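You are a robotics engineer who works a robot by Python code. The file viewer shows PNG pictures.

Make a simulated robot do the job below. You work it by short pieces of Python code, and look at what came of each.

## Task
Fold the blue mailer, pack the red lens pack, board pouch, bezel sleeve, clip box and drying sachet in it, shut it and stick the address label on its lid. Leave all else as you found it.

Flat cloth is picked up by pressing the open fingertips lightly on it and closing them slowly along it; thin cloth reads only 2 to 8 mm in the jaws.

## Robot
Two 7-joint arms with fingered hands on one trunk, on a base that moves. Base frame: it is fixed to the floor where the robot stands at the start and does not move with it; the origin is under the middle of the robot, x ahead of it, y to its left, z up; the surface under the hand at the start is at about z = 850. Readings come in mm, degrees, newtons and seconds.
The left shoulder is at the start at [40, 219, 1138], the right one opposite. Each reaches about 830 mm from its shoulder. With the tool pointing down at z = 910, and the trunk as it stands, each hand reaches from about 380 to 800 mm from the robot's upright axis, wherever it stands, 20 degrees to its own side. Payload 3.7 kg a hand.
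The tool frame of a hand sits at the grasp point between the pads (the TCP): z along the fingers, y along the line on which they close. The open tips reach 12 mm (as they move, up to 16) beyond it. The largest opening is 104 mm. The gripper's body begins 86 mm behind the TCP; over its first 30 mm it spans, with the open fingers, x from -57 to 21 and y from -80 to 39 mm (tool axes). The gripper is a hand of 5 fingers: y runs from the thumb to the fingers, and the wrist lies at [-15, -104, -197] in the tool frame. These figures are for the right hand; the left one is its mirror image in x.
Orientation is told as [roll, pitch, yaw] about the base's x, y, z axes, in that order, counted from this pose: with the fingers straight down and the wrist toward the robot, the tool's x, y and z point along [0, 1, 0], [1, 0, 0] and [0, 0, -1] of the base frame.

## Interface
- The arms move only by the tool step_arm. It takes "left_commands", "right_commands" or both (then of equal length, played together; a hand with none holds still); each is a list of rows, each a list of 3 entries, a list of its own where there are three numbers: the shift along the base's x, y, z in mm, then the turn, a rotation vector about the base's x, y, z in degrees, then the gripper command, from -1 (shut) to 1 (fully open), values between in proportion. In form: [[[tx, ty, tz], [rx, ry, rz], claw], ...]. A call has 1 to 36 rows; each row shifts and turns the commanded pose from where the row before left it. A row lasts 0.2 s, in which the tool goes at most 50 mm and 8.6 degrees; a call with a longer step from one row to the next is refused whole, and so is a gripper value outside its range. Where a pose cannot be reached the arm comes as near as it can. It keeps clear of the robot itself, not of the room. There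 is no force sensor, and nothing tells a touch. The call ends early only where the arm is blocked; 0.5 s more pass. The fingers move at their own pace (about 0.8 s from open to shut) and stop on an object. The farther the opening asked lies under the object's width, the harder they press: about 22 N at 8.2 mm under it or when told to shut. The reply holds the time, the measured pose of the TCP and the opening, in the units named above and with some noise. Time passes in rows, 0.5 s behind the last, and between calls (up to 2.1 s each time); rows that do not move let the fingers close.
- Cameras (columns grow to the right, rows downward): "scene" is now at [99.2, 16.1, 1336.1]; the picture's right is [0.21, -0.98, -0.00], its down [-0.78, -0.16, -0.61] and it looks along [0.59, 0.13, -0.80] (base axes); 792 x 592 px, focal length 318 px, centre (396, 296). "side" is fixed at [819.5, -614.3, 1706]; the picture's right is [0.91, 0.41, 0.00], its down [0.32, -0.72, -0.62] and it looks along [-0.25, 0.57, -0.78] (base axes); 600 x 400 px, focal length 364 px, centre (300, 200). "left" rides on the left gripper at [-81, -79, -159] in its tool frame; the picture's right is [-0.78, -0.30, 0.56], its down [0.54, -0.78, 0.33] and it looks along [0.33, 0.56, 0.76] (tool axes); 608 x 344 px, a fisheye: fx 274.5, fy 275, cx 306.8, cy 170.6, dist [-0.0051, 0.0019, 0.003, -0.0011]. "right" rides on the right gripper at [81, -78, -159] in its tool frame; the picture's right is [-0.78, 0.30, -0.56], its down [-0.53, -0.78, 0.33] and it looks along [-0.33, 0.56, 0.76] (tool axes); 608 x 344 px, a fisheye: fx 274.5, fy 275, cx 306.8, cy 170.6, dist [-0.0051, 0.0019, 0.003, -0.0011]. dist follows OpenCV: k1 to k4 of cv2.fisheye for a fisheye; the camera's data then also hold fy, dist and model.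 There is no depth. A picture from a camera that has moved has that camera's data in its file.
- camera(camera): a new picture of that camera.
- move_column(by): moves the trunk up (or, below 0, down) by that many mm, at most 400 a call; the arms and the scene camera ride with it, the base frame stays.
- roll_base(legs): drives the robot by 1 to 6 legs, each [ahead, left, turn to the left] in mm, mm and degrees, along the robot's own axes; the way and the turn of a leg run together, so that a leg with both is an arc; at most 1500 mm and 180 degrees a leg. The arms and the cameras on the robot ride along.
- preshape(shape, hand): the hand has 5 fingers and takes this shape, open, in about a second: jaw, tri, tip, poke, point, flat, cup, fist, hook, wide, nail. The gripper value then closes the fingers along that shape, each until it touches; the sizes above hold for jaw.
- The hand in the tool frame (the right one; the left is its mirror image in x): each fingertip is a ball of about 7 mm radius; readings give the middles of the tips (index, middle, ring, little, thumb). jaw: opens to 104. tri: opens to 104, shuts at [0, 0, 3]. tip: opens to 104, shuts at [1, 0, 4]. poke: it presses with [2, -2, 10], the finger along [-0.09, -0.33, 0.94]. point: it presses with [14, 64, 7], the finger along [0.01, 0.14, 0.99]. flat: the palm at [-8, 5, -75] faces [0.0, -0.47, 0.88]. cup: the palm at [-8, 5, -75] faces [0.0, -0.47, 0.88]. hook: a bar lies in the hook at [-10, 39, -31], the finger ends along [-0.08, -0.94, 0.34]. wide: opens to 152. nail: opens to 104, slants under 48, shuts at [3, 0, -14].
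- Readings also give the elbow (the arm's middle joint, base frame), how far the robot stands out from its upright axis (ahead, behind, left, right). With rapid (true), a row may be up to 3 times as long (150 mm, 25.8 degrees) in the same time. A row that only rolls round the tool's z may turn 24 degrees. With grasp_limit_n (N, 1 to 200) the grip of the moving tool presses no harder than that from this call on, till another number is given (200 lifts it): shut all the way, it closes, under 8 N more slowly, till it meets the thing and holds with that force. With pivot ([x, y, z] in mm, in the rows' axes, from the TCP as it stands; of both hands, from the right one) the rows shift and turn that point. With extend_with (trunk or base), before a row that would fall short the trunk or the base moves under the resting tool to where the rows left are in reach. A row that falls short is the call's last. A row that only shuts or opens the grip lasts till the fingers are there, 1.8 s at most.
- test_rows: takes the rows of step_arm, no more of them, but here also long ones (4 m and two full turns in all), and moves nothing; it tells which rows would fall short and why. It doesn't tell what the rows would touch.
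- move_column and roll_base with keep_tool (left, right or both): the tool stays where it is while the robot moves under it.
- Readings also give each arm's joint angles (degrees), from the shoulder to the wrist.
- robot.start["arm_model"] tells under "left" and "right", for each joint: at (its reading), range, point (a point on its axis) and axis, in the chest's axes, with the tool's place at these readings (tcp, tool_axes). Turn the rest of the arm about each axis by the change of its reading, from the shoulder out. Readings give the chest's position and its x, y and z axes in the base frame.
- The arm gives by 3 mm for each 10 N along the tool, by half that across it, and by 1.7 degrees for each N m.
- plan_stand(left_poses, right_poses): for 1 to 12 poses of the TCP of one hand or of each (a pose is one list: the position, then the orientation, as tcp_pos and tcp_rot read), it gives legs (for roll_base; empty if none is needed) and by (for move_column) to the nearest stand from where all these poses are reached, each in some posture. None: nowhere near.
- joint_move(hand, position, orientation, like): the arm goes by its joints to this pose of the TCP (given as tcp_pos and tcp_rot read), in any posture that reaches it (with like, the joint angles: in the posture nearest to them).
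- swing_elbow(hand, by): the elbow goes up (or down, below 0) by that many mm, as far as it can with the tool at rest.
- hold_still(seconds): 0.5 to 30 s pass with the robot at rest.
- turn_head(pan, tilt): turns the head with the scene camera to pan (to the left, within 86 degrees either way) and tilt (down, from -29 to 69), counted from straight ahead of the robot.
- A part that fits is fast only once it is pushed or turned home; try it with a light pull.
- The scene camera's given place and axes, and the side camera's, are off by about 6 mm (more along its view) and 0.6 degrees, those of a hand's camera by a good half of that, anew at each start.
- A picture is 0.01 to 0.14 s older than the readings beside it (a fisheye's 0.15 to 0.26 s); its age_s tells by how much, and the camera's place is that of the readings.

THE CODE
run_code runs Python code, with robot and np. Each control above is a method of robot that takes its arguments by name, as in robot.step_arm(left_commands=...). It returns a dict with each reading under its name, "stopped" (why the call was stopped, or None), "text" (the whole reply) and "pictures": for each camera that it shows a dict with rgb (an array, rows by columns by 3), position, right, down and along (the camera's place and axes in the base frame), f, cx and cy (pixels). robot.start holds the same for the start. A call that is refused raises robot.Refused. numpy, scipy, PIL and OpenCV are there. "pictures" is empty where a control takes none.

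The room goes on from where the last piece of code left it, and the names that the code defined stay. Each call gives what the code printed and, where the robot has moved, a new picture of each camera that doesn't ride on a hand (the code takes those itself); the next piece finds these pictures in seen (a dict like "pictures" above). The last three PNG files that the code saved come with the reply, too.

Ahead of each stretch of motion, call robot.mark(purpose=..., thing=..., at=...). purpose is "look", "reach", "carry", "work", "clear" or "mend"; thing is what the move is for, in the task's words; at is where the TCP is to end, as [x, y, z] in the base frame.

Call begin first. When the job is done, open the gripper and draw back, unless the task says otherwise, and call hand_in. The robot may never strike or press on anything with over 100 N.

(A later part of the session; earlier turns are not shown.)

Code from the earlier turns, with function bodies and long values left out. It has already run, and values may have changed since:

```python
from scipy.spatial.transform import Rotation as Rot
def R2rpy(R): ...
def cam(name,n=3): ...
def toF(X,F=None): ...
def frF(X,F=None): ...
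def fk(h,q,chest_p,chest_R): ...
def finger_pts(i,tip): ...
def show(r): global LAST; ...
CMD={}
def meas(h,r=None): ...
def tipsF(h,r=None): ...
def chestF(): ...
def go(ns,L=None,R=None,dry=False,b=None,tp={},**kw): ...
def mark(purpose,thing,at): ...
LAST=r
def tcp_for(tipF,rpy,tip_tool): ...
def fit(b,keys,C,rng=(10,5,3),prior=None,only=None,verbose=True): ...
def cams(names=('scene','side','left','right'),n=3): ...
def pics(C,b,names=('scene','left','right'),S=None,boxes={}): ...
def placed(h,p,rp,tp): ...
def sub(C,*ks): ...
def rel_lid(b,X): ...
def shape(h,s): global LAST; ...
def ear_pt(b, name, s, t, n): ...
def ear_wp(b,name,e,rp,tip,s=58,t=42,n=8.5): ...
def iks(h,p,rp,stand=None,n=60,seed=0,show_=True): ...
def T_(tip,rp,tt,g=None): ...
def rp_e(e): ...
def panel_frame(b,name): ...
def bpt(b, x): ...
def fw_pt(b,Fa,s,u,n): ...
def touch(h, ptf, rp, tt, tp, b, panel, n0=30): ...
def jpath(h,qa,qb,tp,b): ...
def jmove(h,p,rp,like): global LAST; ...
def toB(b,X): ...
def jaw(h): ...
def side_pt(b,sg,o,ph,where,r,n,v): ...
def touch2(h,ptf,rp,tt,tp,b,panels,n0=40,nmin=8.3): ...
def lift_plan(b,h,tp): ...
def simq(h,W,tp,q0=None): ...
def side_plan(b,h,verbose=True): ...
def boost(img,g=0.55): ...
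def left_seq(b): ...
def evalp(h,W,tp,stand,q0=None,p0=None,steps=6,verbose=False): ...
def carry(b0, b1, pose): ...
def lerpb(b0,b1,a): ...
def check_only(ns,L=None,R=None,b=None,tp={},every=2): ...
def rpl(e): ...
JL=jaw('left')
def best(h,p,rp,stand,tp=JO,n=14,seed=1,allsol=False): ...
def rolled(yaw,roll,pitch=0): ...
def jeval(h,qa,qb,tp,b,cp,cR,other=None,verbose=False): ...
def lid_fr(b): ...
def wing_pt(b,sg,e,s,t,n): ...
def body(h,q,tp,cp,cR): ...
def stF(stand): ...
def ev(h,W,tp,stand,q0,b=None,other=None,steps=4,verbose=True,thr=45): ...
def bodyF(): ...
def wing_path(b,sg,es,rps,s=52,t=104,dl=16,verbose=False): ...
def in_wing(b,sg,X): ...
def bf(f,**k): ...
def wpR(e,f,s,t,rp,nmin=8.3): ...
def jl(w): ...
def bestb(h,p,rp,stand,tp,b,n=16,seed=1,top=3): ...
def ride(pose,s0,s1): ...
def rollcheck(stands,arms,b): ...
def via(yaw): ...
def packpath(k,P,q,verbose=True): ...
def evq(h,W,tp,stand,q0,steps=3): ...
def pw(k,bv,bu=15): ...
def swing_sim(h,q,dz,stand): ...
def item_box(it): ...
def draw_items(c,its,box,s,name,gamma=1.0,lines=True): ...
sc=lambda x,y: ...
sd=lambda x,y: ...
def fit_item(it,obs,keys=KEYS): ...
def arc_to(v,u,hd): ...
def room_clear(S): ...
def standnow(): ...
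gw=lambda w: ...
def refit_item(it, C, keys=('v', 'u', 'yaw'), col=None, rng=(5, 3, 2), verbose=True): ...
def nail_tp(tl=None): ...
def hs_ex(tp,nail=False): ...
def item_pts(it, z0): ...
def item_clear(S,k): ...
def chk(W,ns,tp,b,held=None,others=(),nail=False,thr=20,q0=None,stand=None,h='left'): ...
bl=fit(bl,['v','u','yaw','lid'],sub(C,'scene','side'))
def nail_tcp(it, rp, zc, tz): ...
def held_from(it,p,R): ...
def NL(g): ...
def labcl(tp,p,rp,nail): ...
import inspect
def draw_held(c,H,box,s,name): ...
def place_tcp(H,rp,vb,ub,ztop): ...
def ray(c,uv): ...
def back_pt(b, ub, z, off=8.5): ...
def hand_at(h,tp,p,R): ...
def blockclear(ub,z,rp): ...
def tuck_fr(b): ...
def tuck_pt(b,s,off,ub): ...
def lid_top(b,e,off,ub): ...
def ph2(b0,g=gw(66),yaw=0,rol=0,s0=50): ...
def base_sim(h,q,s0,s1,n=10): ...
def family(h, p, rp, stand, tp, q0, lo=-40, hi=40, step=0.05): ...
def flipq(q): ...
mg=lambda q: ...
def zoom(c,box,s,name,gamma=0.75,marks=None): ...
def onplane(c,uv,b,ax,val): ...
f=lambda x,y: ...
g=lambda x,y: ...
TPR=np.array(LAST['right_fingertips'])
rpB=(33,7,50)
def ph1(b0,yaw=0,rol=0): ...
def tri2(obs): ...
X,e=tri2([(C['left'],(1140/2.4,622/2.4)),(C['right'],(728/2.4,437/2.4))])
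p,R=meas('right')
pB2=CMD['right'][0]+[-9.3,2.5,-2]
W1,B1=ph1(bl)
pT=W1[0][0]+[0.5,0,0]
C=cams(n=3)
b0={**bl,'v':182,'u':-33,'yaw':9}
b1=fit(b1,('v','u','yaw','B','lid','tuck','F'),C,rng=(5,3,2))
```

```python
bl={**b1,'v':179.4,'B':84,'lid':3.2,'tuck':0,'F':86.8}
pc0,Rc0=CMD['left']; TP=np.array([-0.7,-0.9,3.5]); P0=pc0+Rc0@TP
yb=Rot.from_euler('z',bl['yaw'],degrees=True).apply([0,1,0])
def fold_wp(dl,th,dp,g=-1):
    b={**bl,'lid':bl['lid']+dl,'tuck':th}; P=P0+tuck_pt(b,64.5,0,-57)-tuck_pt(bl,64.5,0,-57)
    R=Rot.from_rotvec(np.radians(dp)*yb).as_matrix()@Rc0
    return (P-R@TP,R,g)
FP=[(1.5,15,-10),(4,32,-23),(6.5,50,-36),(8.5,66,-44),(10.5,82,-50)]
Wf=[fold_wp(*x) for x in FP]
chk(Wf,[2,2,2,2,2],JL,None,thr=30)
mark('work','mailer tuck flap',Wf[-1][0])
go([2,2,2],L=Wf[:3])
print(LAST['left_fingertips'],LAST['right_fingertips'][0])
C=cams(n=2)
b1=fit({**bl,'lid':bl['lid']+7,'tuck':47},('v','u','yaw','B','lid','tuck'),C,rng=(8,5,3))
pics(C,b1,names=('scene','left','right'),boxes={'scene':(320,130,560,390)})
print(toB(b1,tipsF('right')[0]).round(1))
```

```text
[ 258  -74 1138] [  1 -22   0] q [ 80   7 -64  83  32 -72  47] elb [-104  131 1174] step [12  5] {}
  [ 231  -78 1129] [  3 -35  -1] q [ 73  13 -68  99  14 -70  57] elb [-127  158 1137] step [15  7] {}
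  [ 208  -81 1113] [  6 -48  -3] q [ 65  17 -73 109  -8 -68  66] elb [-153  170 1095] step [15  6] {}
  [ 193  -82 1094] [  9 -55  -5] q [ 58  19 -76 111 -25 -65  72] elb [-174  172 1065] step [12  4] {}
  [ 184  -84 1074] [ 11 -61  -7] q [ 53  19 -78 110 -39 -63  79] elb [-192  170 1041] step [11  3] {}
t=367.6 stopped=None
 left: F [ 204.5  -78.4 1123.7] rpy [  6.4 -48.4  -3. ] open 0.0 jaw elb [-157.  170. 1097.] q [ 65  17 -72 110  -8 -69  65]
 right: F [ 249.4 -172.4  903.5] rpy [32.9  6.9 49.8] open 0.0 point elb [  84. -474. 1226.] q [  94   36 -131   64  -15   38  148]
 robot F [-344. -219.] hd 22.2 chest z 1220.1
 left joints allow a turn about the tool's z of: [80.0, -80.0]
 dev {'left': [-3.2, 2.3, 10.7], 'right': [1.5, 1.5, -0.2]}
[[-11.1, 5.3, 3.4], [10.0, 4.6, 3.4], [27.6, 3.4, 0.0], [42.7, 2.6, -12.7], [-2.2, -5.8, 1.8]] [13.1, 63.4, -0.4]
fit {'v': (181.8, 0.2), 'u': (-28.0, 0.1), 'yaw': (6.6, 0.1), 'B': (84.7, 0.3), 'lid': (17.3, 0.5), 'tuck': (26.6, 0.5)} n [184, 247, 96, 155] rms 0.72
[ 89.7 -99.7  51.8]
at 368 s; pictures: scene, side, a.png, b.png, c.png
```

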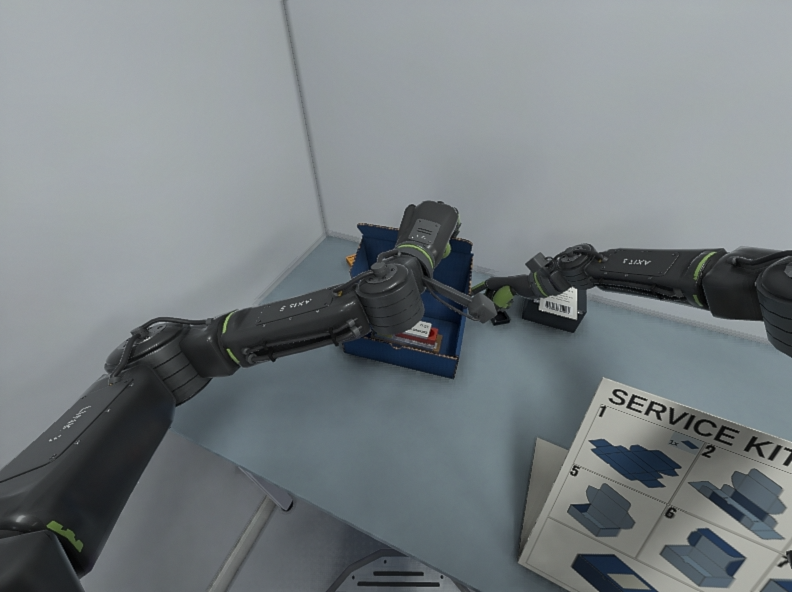

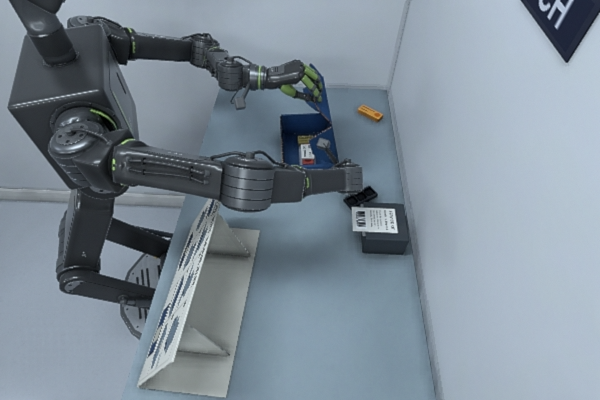

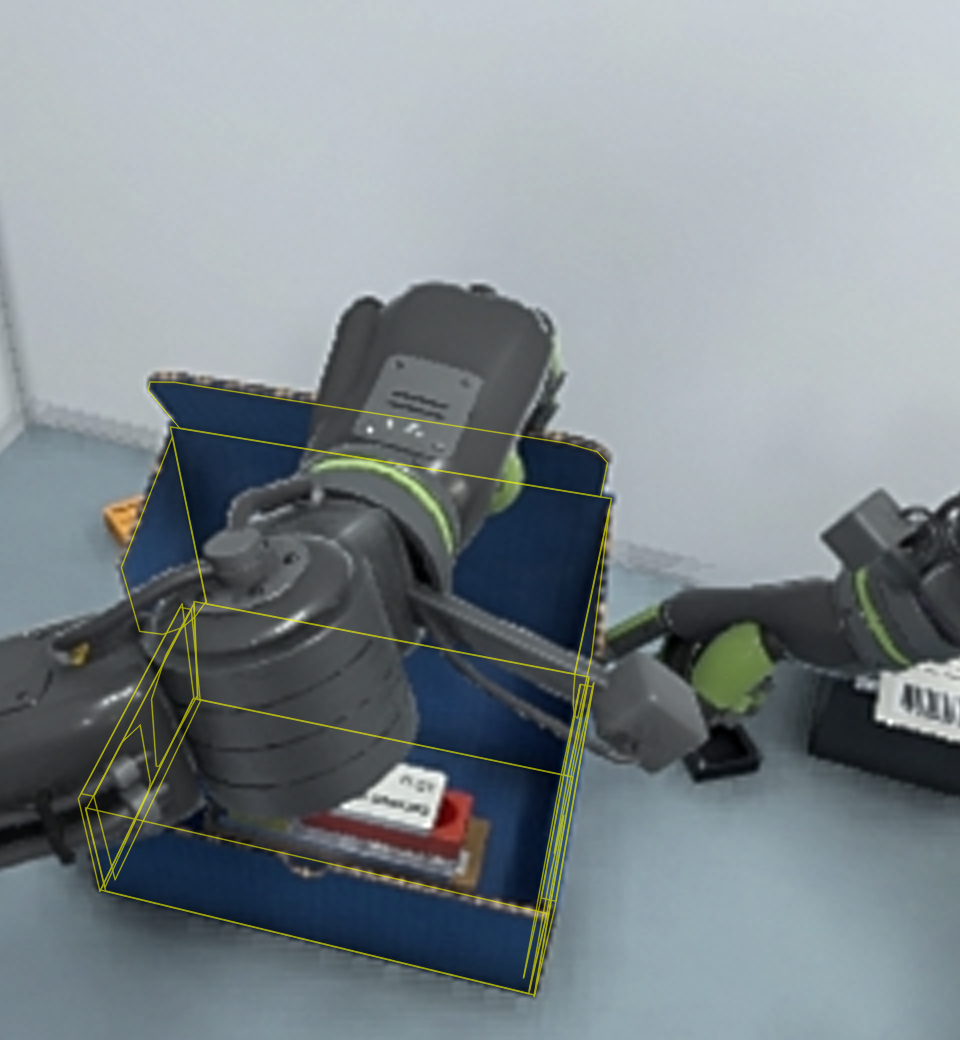

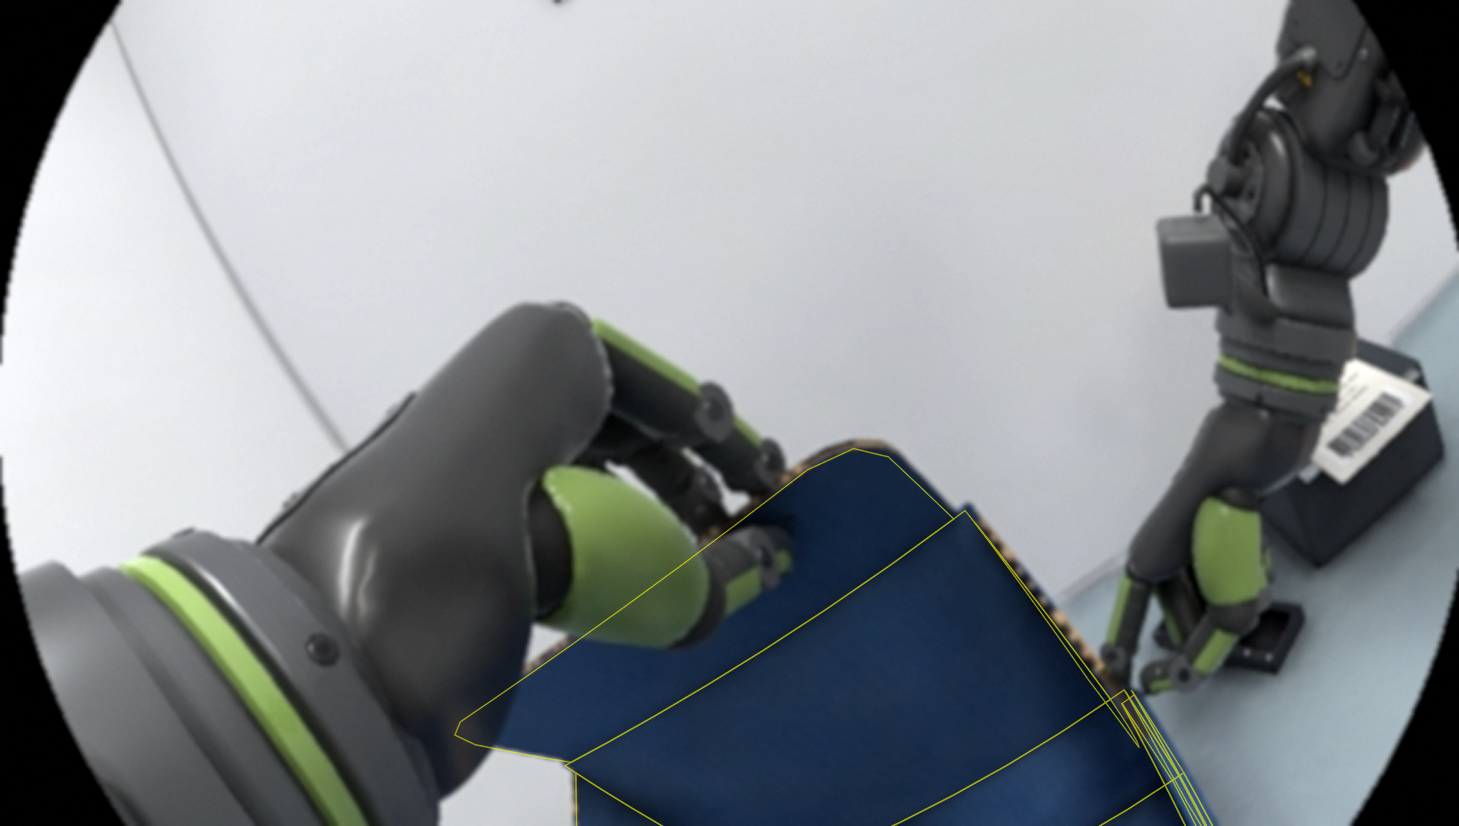

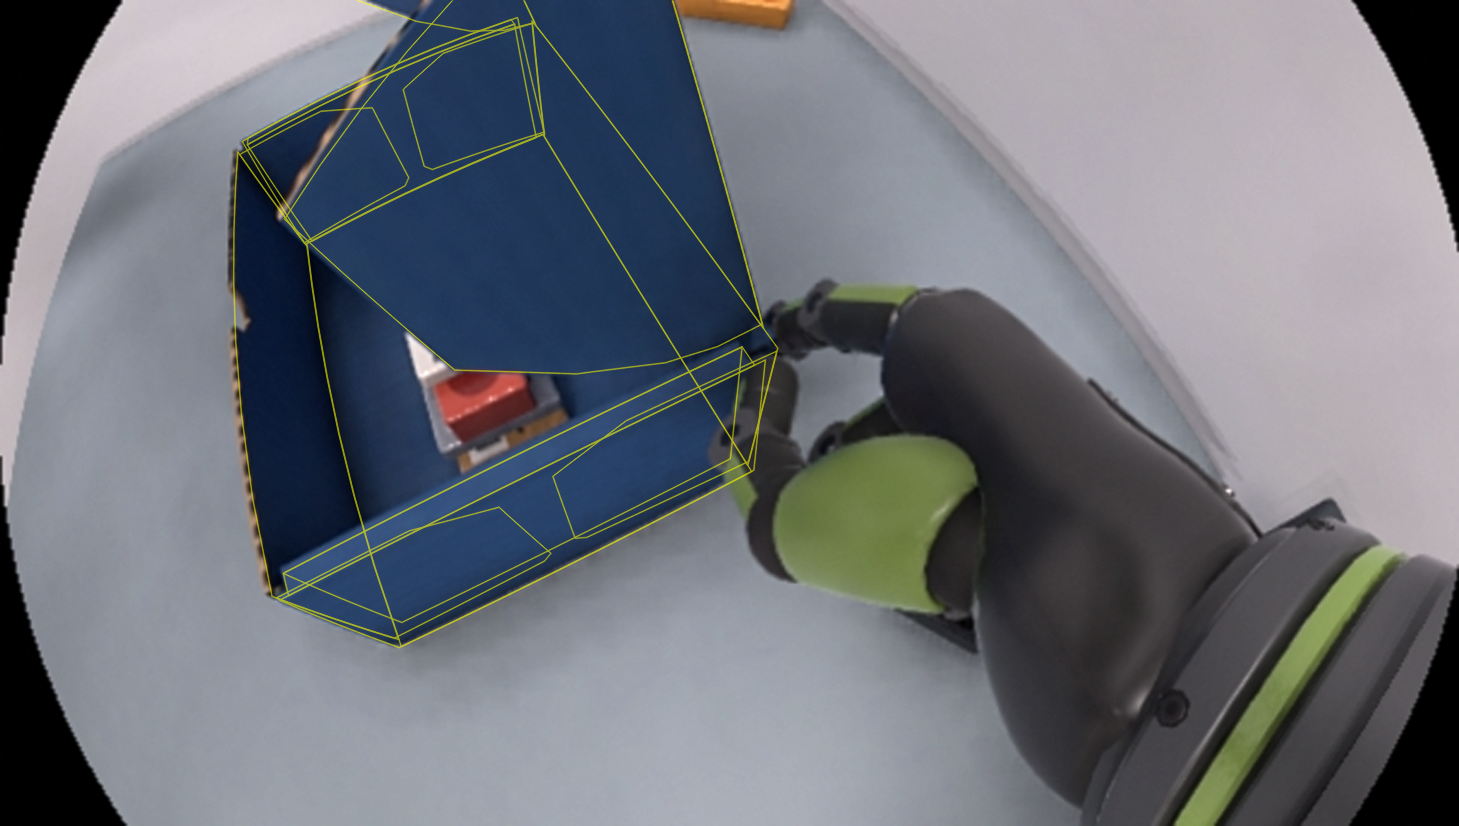

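```python
go([3,3],L=Wf[3:])
print(LAST['left_fingertips'],LAST['right_fingertips'][0])
C=cams(n=2)
b2=fit({**b1,'lid':15,'tuck':75},('v','u','yaw','B','lid','tuck'),C,rng=(10,6,3))
pics(C,b2,names=('side','left','right'))
print(toB(b2,tipsF('right')[0]).round(1))
def on_tuck(b,X):
    c,d,n=tuck_fr(b); x=toB(b,X)-c; return np.round([x@d,x@n,x[1]],1)
print([on_tuck(b2,x) for x in tipsF('left')])
```

```text
t=369.3 stopped=None
 left: F [ 181.   -84.5 1084.8] rpy [ 11.1 -62.6  -7.6] open 0.0 jaw elb [-195.  168. 1040.] q [ 53  20 -78 111 -40 -63  78]
 right: F [ 249.5 -172.9  903.1] rpy [32.9  7.  49.9] open 96.0 point elb [  84. -474. 1226.] q [  94   36 -131   64  -15   38  148]
 robot F [-344. -219.] hd 22.2 chest z 1222.2
 left joints allow a turn about the tool's z of: [130.0, -80.0]
 dev {'left': [-3.4, -0.9, 11.2], 'right': [1.6, 1.0, -0.6]}
[[-6.3, 6.7, 4.1], [11.4, 6.5, 4.3], [27.6, 3.4, 0.0], [41.7, 3.9, -12.4], [-0.6, -7.1, 3.7]] [13.5, 61.6, -1.0]
fit {'v': (182.9, 0.3), 'u': (-28.8, 0.1), 'yaw': (7.5, 0.1), 'B': (86.2, 0.3), 'lid': (15.0, 0.4), 'tuck': (73.2, 0.5)} n [244, 193, 99, 152] rms 0.76
[  85.9 -101.7   52.2]
[array([ 57.3,   9.8, -62.2]), array([ 55.7,  11.2, -44.6]), array([ 59.5,  11.5, -28. ]), array([ 69.7,  17.8, -13.5]), array([ 62.1,  -2.3, -54.8])]
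at 369 s; pictures: scene, side, a.png, b.png, c.png
```

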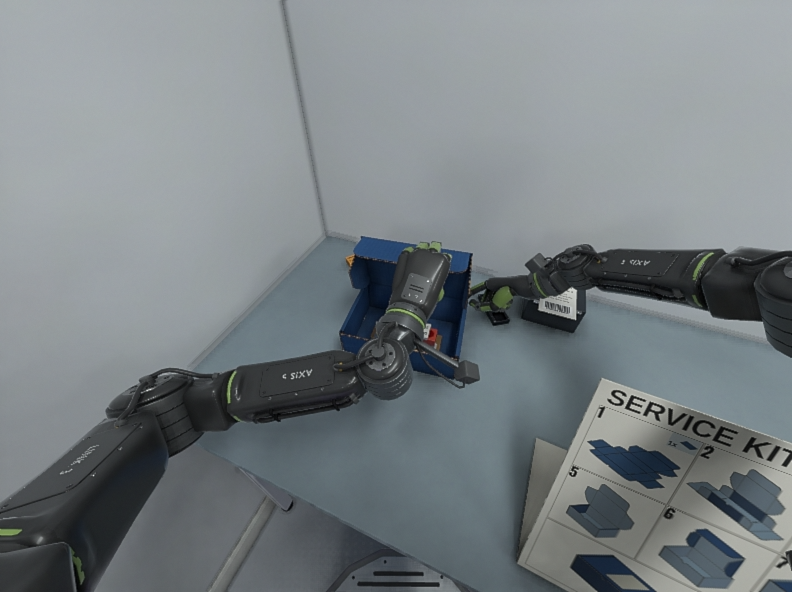

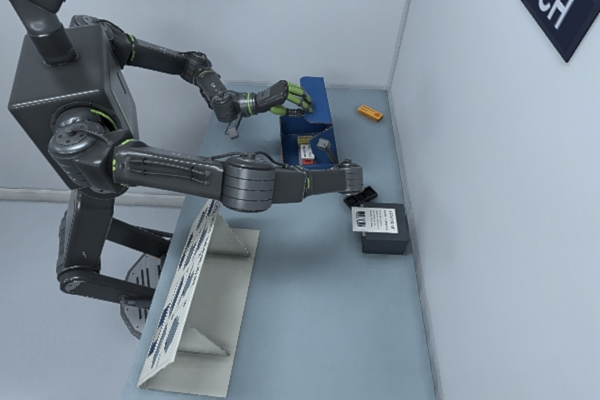

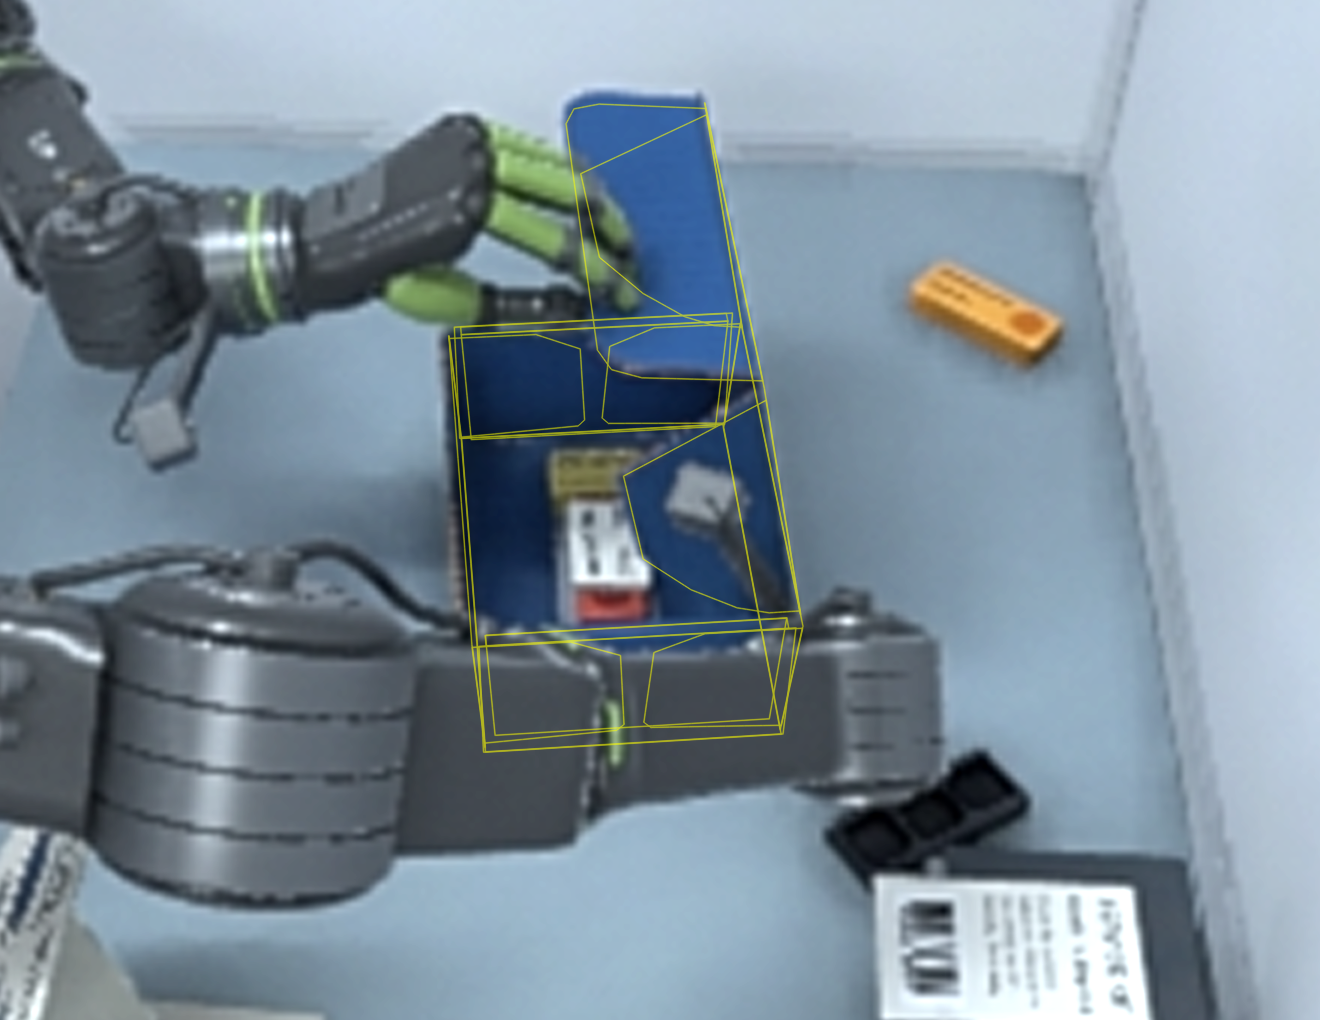

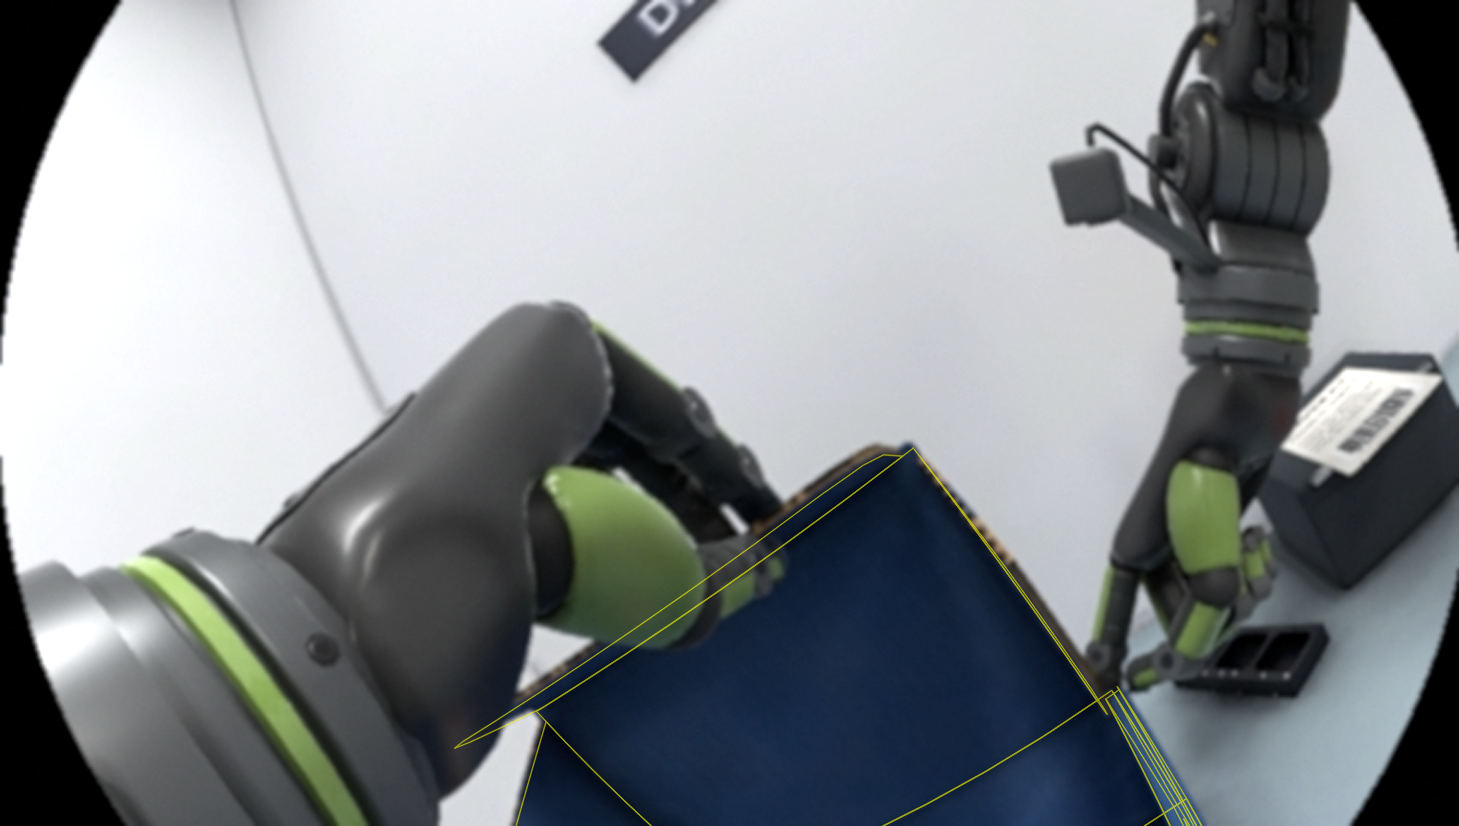

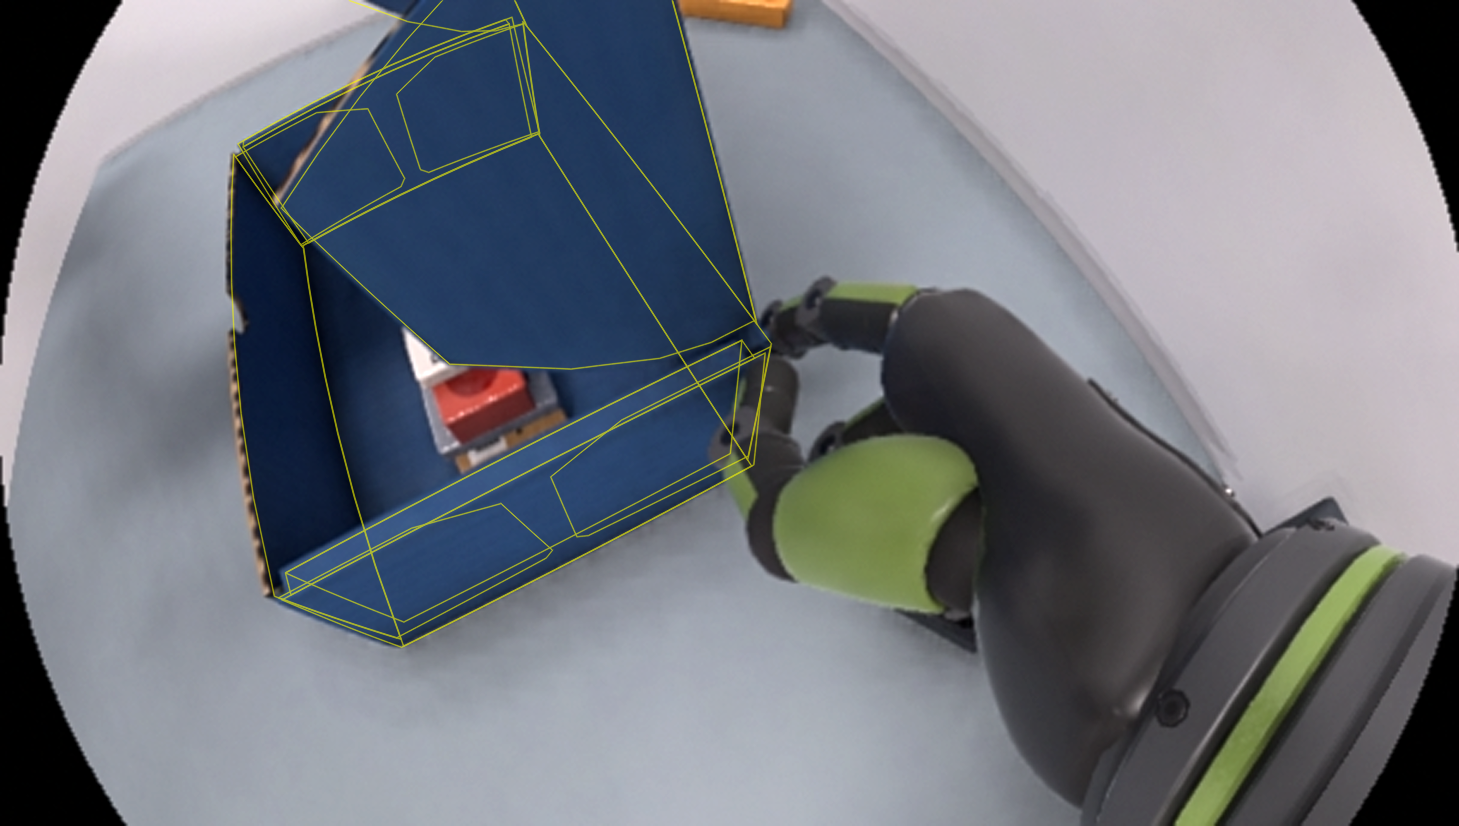

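```python
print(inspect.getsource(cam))
r=robot.camera(camera='left'); print(r['text'][:900])
p,R=meas('left',r); print('dev',(p-CMD['left'][0]).round(1),np.degrees(Rot.from_matrix(R@CMD['left'][1].T).as_rotvec()).round(2), (meas('right',r)[0]-CMD['right'][0]).round(1))
```

```text
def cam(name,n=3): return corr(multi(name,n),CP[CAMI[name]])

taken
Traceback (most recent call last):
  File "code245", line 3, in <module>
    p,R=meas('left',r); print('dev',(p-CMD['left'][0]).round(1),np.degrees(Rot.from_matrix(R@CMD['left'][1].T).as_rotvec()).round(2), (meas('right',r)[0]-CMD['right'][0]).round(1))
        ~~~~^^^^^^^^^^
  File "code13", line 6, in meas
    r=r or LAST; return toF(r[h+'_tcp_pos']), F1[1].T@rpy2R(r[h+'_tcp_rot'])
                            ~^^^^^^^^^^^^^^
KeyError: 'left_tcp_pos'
at 369 s; pictures: none, as the robot has not moved
```

```python
print(r.keys(), {k:v for k,v in r['pictures']['left'].items() if k!='rgb'})
print(C['left']['position'])
p,R=meas('left'); print(frF(p+R@[-81,-79,-159]))
r=robot.hold_still(seconds=1.0); show(r)
p,R=meas('left',r); print('dev',(p-CMD['left'][0]).round(1),np.degrees(Rot.from_matrix(R@CMD['left'][1].T).as_rotvec()).round(2), (meas('right',r)[0]-CMD['right'][0]).round(1))
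print(r['left_fingertips'],r['right_fingertips'][0])
```

```text
dict_keys(['stopped', 'text', 'taken', 'pictures']) {'position': array([ 384.2,  -20.5, 1077.7]), 'right': array([ 0.6245, -0.5194, -0.5833]), 'down': array([-0.2955,  0.5341, -0.7921]), 'along': array([0.7229, 0.6671, 0.18  ]), 'f': 274.5, 'cx': 306.8, 'cy': 170.6, 'fy': 275.0, 'dist': array([-0.0051,  0.0019,  0.003 , -0.0011]), 'model': 'fisheye', 'age_s': 0.166}
[ 382.2579009   -24.8638308  1079.91837084]
[ 382.12357519  -19.80209139 1079.28901757]
t=370.3 stopped=None
 left: F [ 181.   -84.5 1084.5] rpy [ 11.5 -62.6  -7.7] open 0.0 jaw elb [-195.  168. 1040.] q [ 53  20 -78 111 -40 -62  78]
 right: F [ 249.9 -172.6  903.5] rpy [32.9  6.9 49.9] open 0.0 point elb [  84. -474. 1226.] q [  94   36 -131   64  -15   38  148]
 robot F [-344. -219.] hd 22.2 chest z 1222.2
dev [-3.4 -0.9 10.9] [-0.11 -1.29 -0.1 ] [ 1.9  1.3 -0.2]
[[-6.3, 6.7, 4.1], [11.4, 6.5, 4.3], [27.5, 3.1, -0.3], [41.7, 3.9, -12.4], [-0.6, -7.1, 3.7]] [14.0, 61.4, 0.0]
at 370 s; pictures: scene, side
```

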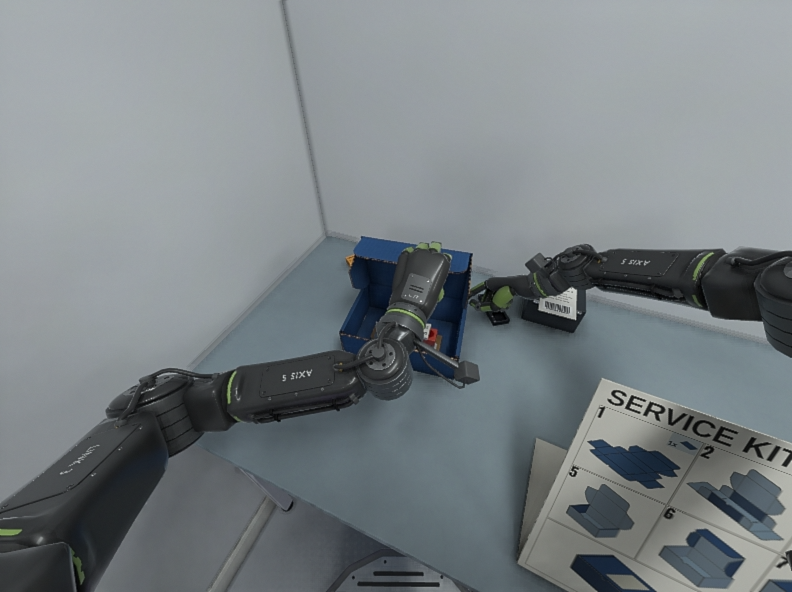

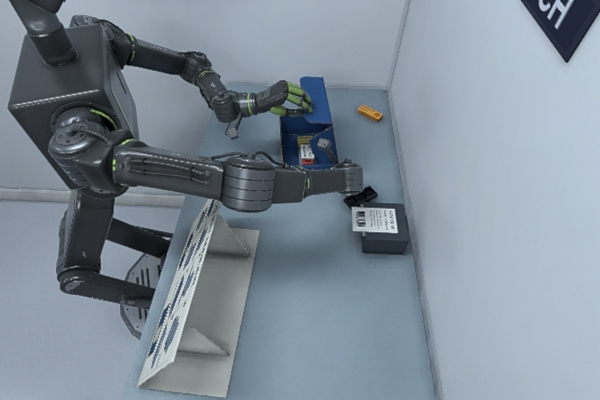

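```python
cp,cR=chestF()
for h in ('left','right'):
    pf,Rf,pts,axs=fk(h,LAST[h+'_joint angles'],cp,cR); p,R=meas(h)
    print(h,'fk-meas',(pf-p).round(1),np.degrees(Rot.from_matrix(Rf@R.T).as_rotvec()).round(2),'fk-cmd',(pf-CMD[h][0]).round(1))
print(LAST['left_joint angles'],LAST['chest position'],LAST['chest axes'])
pf,Rf,pts,axs=fk('left',LAST['left_joint angles'],cp,cR)
J=np.vstack([np.cross(axs,pf-pts).T,axs.T]); print(J.round(2)); print(pts.round())
```

```text
left fk-meas [-2.9 -2.7  1.3] [ 0.   -0.23 -0.14] fk-cmd [-6.3 -3.6 12.2]
right fk-meas [-3.5 -3.1  2.7] [ 0.05 -0.17  0.04] fk-cmd [-1.6 -1.7  2.5]
[52.7, 19.6, -77.5, 110.8, -39.8, -62.5, 78.4] [74.7, -194.7, 1222.2] [[0.7278, 0.6858, -0.0018], [-0.6858, 0.7278, 0.0009], [0.0019, 0.0006, 1.0]]
[[ 127.12   33.38  127.45 -226.23    1.73   -6.14   -1.14]
 [  50.93  529.42  246.27 -288.32  -38.2  -219.3   -36.57]
 [ 496.8  -174.22  382.82  251.81 -191.83   22.28   11.5 ]
 [   0.37    0.56   -0.57   -0.42   -0.46    0.18   -0.98]
 [  -0.93    0.23   -0.59   -0.39    0.87   -0.1    -0.03]
 [  -0.      0.8     0.57   -0.82   -0.18   -0.98   -0.18]]
[[-365.  -70. 1223.]
 [-390.   -6. 1223.]
 [-336.   50. 1169.]
 [-196.  167. 1041.]
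 [-137.   92. 1047.]
 [ -46.  -81. 1082.]
 [   9.  -80. 1092.]]
at 370 s; pictures: none, as the robot has not moved
```

```python
print(R2rpy(Wf[2][1]))
Wb=[fold_wp(8.5,66,-43),fold_wp(6,52,-35)]
go([2,2],L=Wb)
p,R=meas('left'); print('rot dev',np.degrees(Rot.from_matrix(R@CMD['left'][1].T).as_rotvec()).round(2))
print(LAST['left_fingertips'],LAST['right_fingertips'][0])
C=cams(n=2)
b3=fit({**b2,'lid':12,'tuck':47},('v','u','yaw','B','lid','tuck'),C,rng=(10,6,3))
pics(C,b3,names=('side','left','right'))
print([on_tuck(b3,x) for x in tipsF('left')])
```

```text
[  6.18803973 -47.62386545  -3.23358916]
t=371.5 stopped=None
 left: F [ 205.5  -81.3 1113.1] rpy [  5.8 -47.1  -2.9] open 0.0 jaw elb [-155.  171. 1096.] q [ 64  17 -72 109  -7 -68  65]
 right: F [ 249.5 -173.6  904.1] rpy [32.9  7.  50. ] open 96.1 point elb [  86. -471. 1226.] q [  94   36 -131   64  -15   38  148]
 robot F [-344. -219.] hd 22.2 chest z 1221.1
 left joints allow a turn about the tool's z of: [70.0, -80.0]
 dev {'left': [-2.5, -0.7, 1.4], 'right': [1.5, 0.3, 0.4]}
rot dev [-0.11 -0.46  0.05]
[[-6.1, 5.7, 3.8], [11.8, 5.3, 3.7], [28.9, 3.2, 0.7], [41.7, 3.9, -12.4], [-0.6, -7.1, 3.7]] [14.1, 61.2, 1.1]
fit {'v': (180.5, 0.3), 'u': (-27.9, 0.1), 'yaw': (7.5, 0.1), 'B': (85.7, 0.4), 'lid': (9.6, 0.5), 'tuck': (51.0, 0.6)} n [203, 260, 89, 146] rms 0.85
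[array([ 59.1,   7.6, -63.1]), array([ 58.3,   9.3, -45.3]), array([ 60.7,   9.7, -28. ]), array([ 72.9,  14. , -15. ]), array([ 60.8,  -4.3, -56.1])]
at 372 s; pictures: scene, side, a.png, b.png, c.png
```

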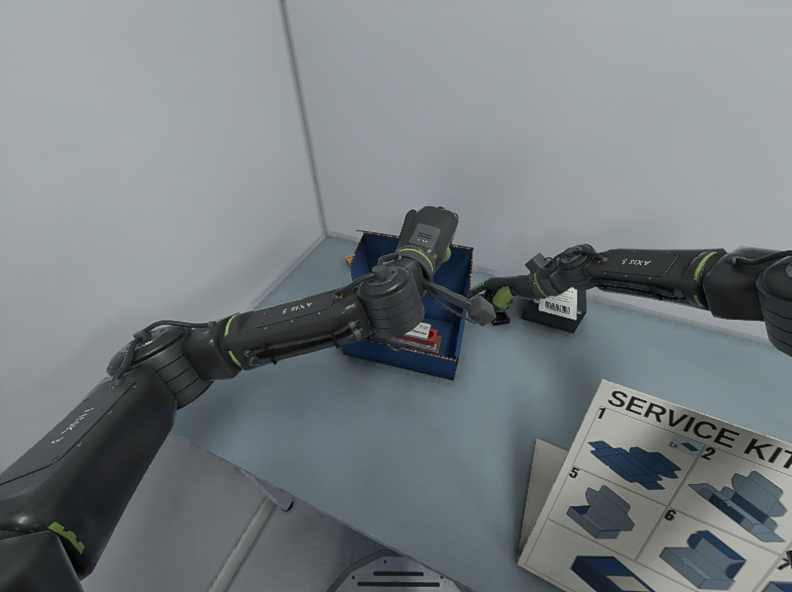

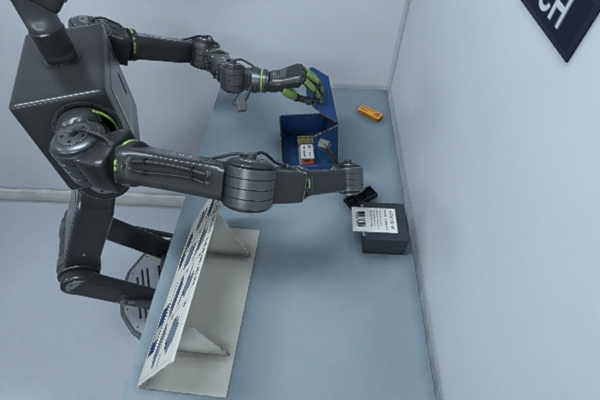

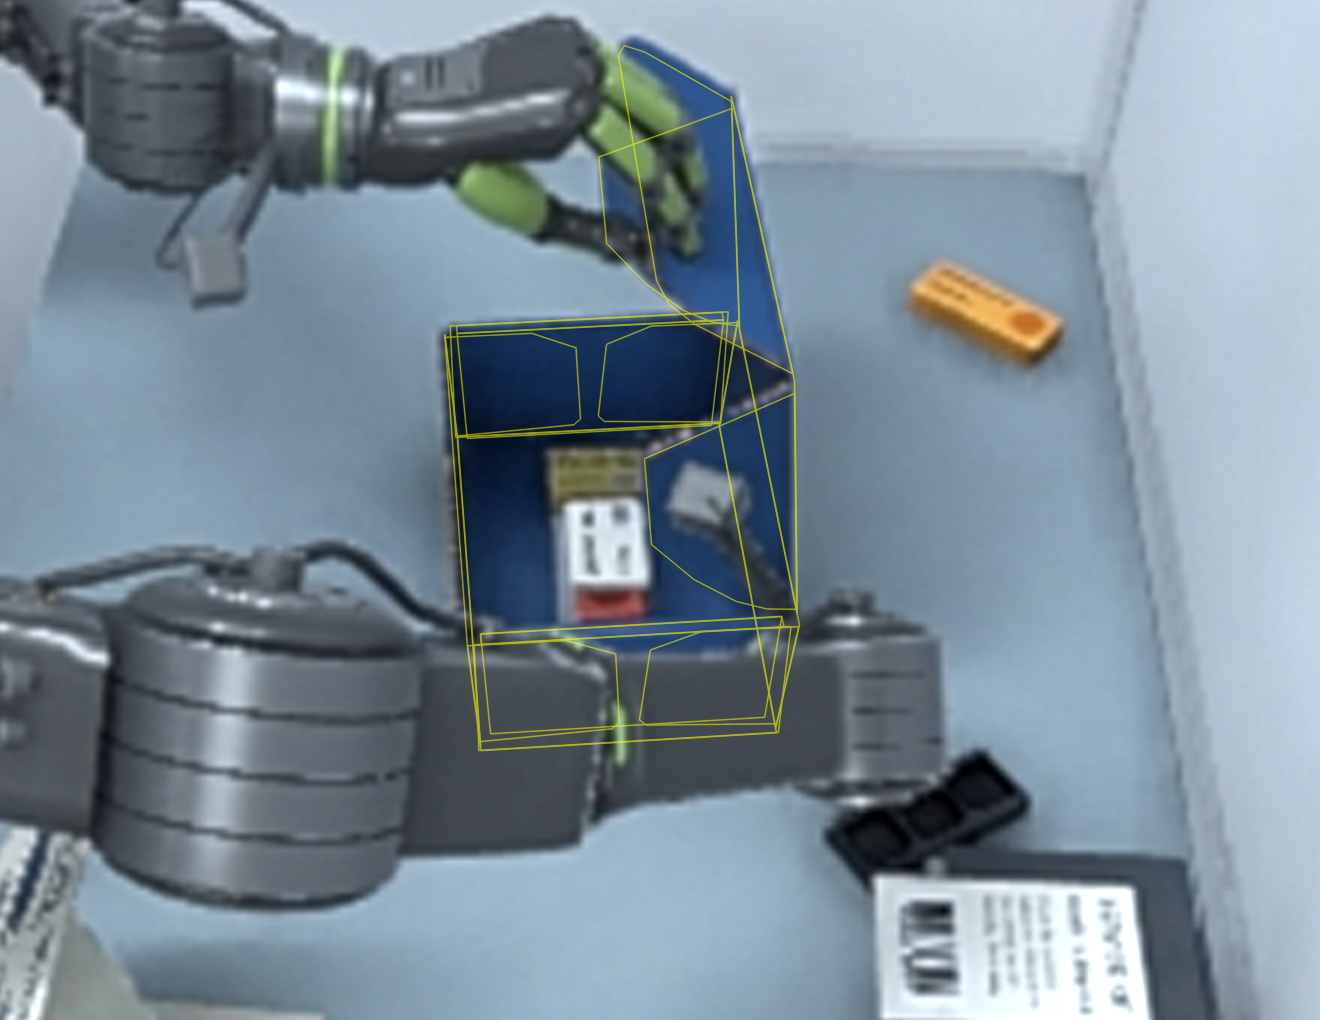

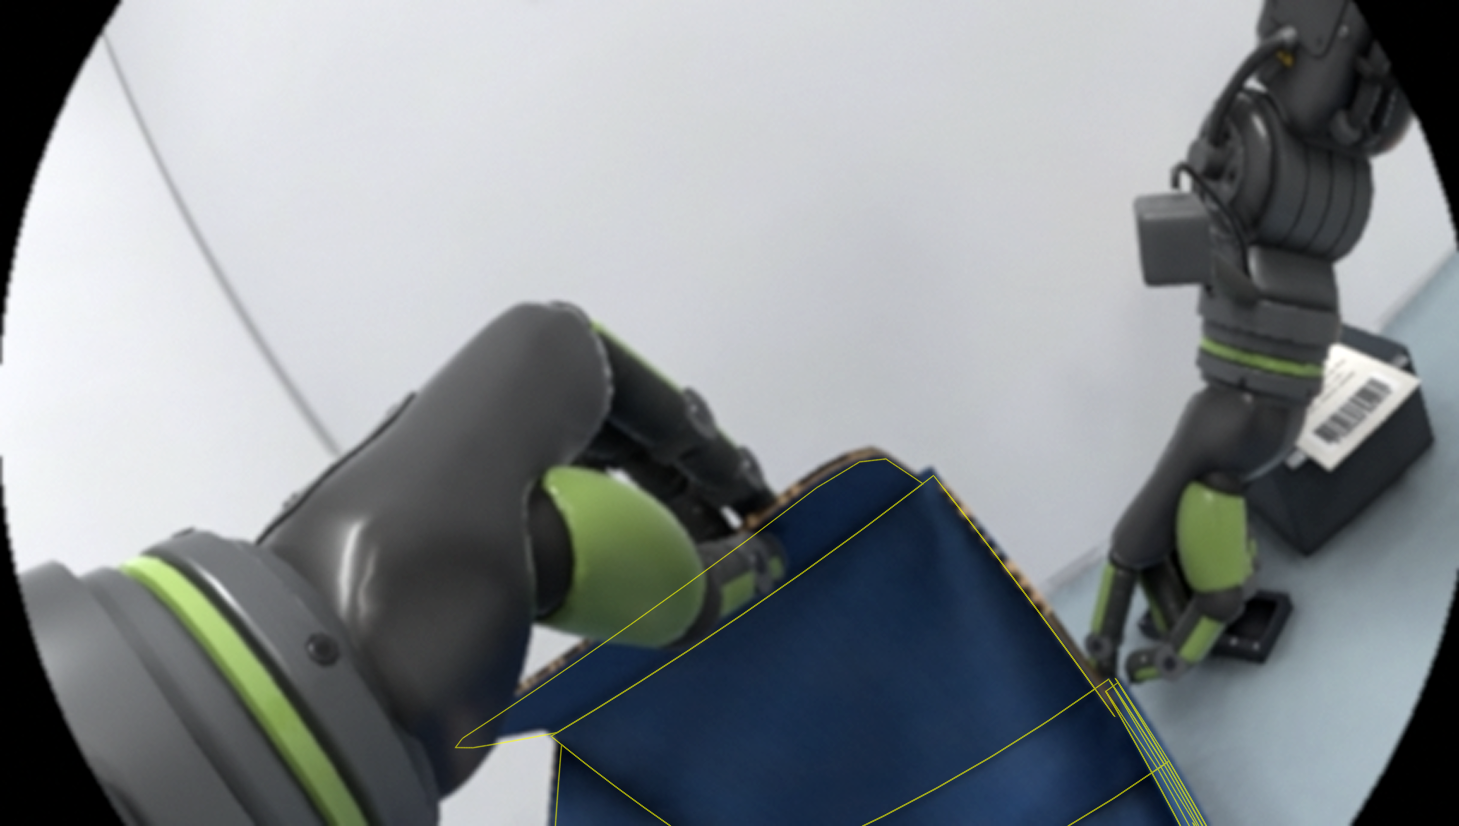

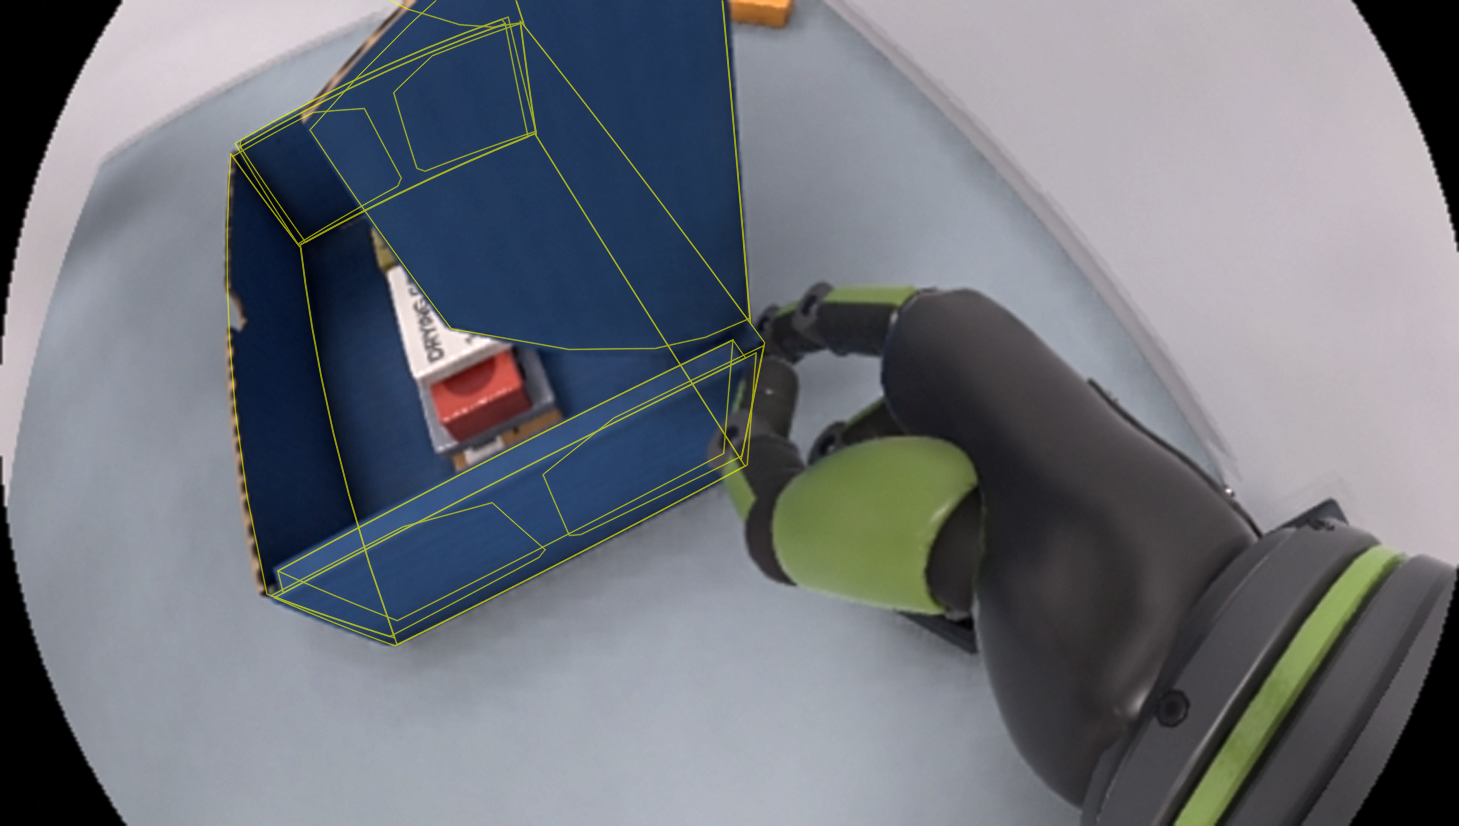

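```python
bl={**b3,'v':180.2,'B':85.2,'lid':3.5,'tuck':32}
UB=-70; g2=gw(68)
def thumb_wp(X,pit,g,b=None,dyaw=0):
    b=b or bl; rp=(0,pit,b['yaw']+dyaw); return (tcp_for(X,rp,JL(g)[4]),rp,g)
p0,R0c=CMD['left']
Xh=tuck_pt(bl,62,8+22,UB)
Wr=[(p0+R0c@[0,3,-3],R0c,gw(22)),(p0+R0c@[0,4,-24],(4,-43,-1),gw(42)),thumb_wp(bpt(bl,(15,-64,300)),-26,gw(58)),thumb_wp(Xh+[-8,0,12],-8,g2)]
nsr=[1,2,4,3]
for t_ in (28,45): chk(Wr,nsr,JL,{**bl,'tuck':t_},thr=20)
print(toB(bl,Xh))
```

```text
[ 208  -81 1116] [  6 -47  -3] q [ 65  16 -71 108  -6 -68  65] elb [-152  168 1096] step [4 0] {'tuck': (11, 'f2')}
  [ 193  -82 1131] [  4 -43  -1] q [ 67  16 -69 111   1 -74  63] elb [-146  168 1109] step [11  2] {'tuck': (12, 'f2')}
  [ 234  -85 1171] [  0 -26   8] q [ 79   4 -61  90  23 -83  55] elb [-100  119 1172] step [17  5] {'tuck': (16, 'f1')}
  [ 301  -82 1166] [ 0 -8  8] q [ 91 -12 -57  46  40 -77  35] elb [ -74   38 1237] step [27  6] {'tuck': (8, 'f4')}
  [ 208  -81 1116] [  6 -47  -3] q [ 65  16 -71 108  -6 -68  65] elb [-152  168 1096] step [4 0] {'tuck': (-8, 'f1')}
  [ 193  -82 1131] [  4 -43  -1] q [ 67  16 -69 111   1 -74  63] elb [-146  168 1109] step [11  2] {'tuck': (0, 'f1')}
  [ 234  -85 1171] [  0 -26   8] q [ 79   4 -61  90  23 -83  55] elb [-100  119 1172] step [17  5] {}
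  [ 301  -82 1166] [ 0 -8  8] q [ 91 -12 -57  46  40 -77  35] elb [ -74   38 1237] step [27  6] {'tuck': (18, 'f4')}
[ 80.43148288 -70.         292.81911341]
at 372 s; pictures: none, as the robot has not moved
```

```python
mark('reach','mailer tuck flap',Wr[-1][0])
go(nsr[:3],L=Wr[:3])
print(LAST['left_fingertips'],LAST['right_fingertips'][0])
C=cams(n=3); Cv8=C
b3=fit({**bl,'lid':3.5,'tuck':35},('v','u','yaw','B','lid','tuck'),C,rng=(12,6,3))
pics(C,b3,names=('side','left','right'))
print(toB(b3,tipsF('right')[0]).round(1))
```

```text
t=374.2 stopped=None
 left: F [ 234.6  -84.5 1172.2] rpy [  0.2 -26.2   7.6] open 55.7 jaw elb [-100.  120. 1172.] q [ 79   4 -61  92  23 -84  55]
 right: F [ 249.5 -173.6  904. ] rpy [32.8  7.1 50.2] open 0.1 point elb [  86. -471. 1226.] q [  94   36 -131   65  -15   38  148]
 robot F [-344. -219.] hd 22.2 chest z 1221.4
 left joints allow a turn about the tool's z of: [120.0, -90.0]
 dev {'left': [0.2, 0.8, 1.4], 'right': [1.5, 0.3, 0.3]}
[[-5.9, 35.3, 3.6], [11.2, 35.6, 4.6], [28.4, 36.3, -0.2], [42.2, 38.5, -12.8], [0.5, -36.0, 3.5]] [12.2, 62.1, -0.3]
fit {'v': (178.2, 0.3), 'u': (-28.1, 0.1), 'yaw': (6.6, 0.1), 'B': (86.7, 0.3), 'lid': (6.3, 0.5), 'tuck': (44.9, 0.6)} n [330, 285, 105, 139] rms 0.76
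[  92.3 -102.4   51.6]
at 374 s; pictures: scene, side, a.png, b.png, c.png
```

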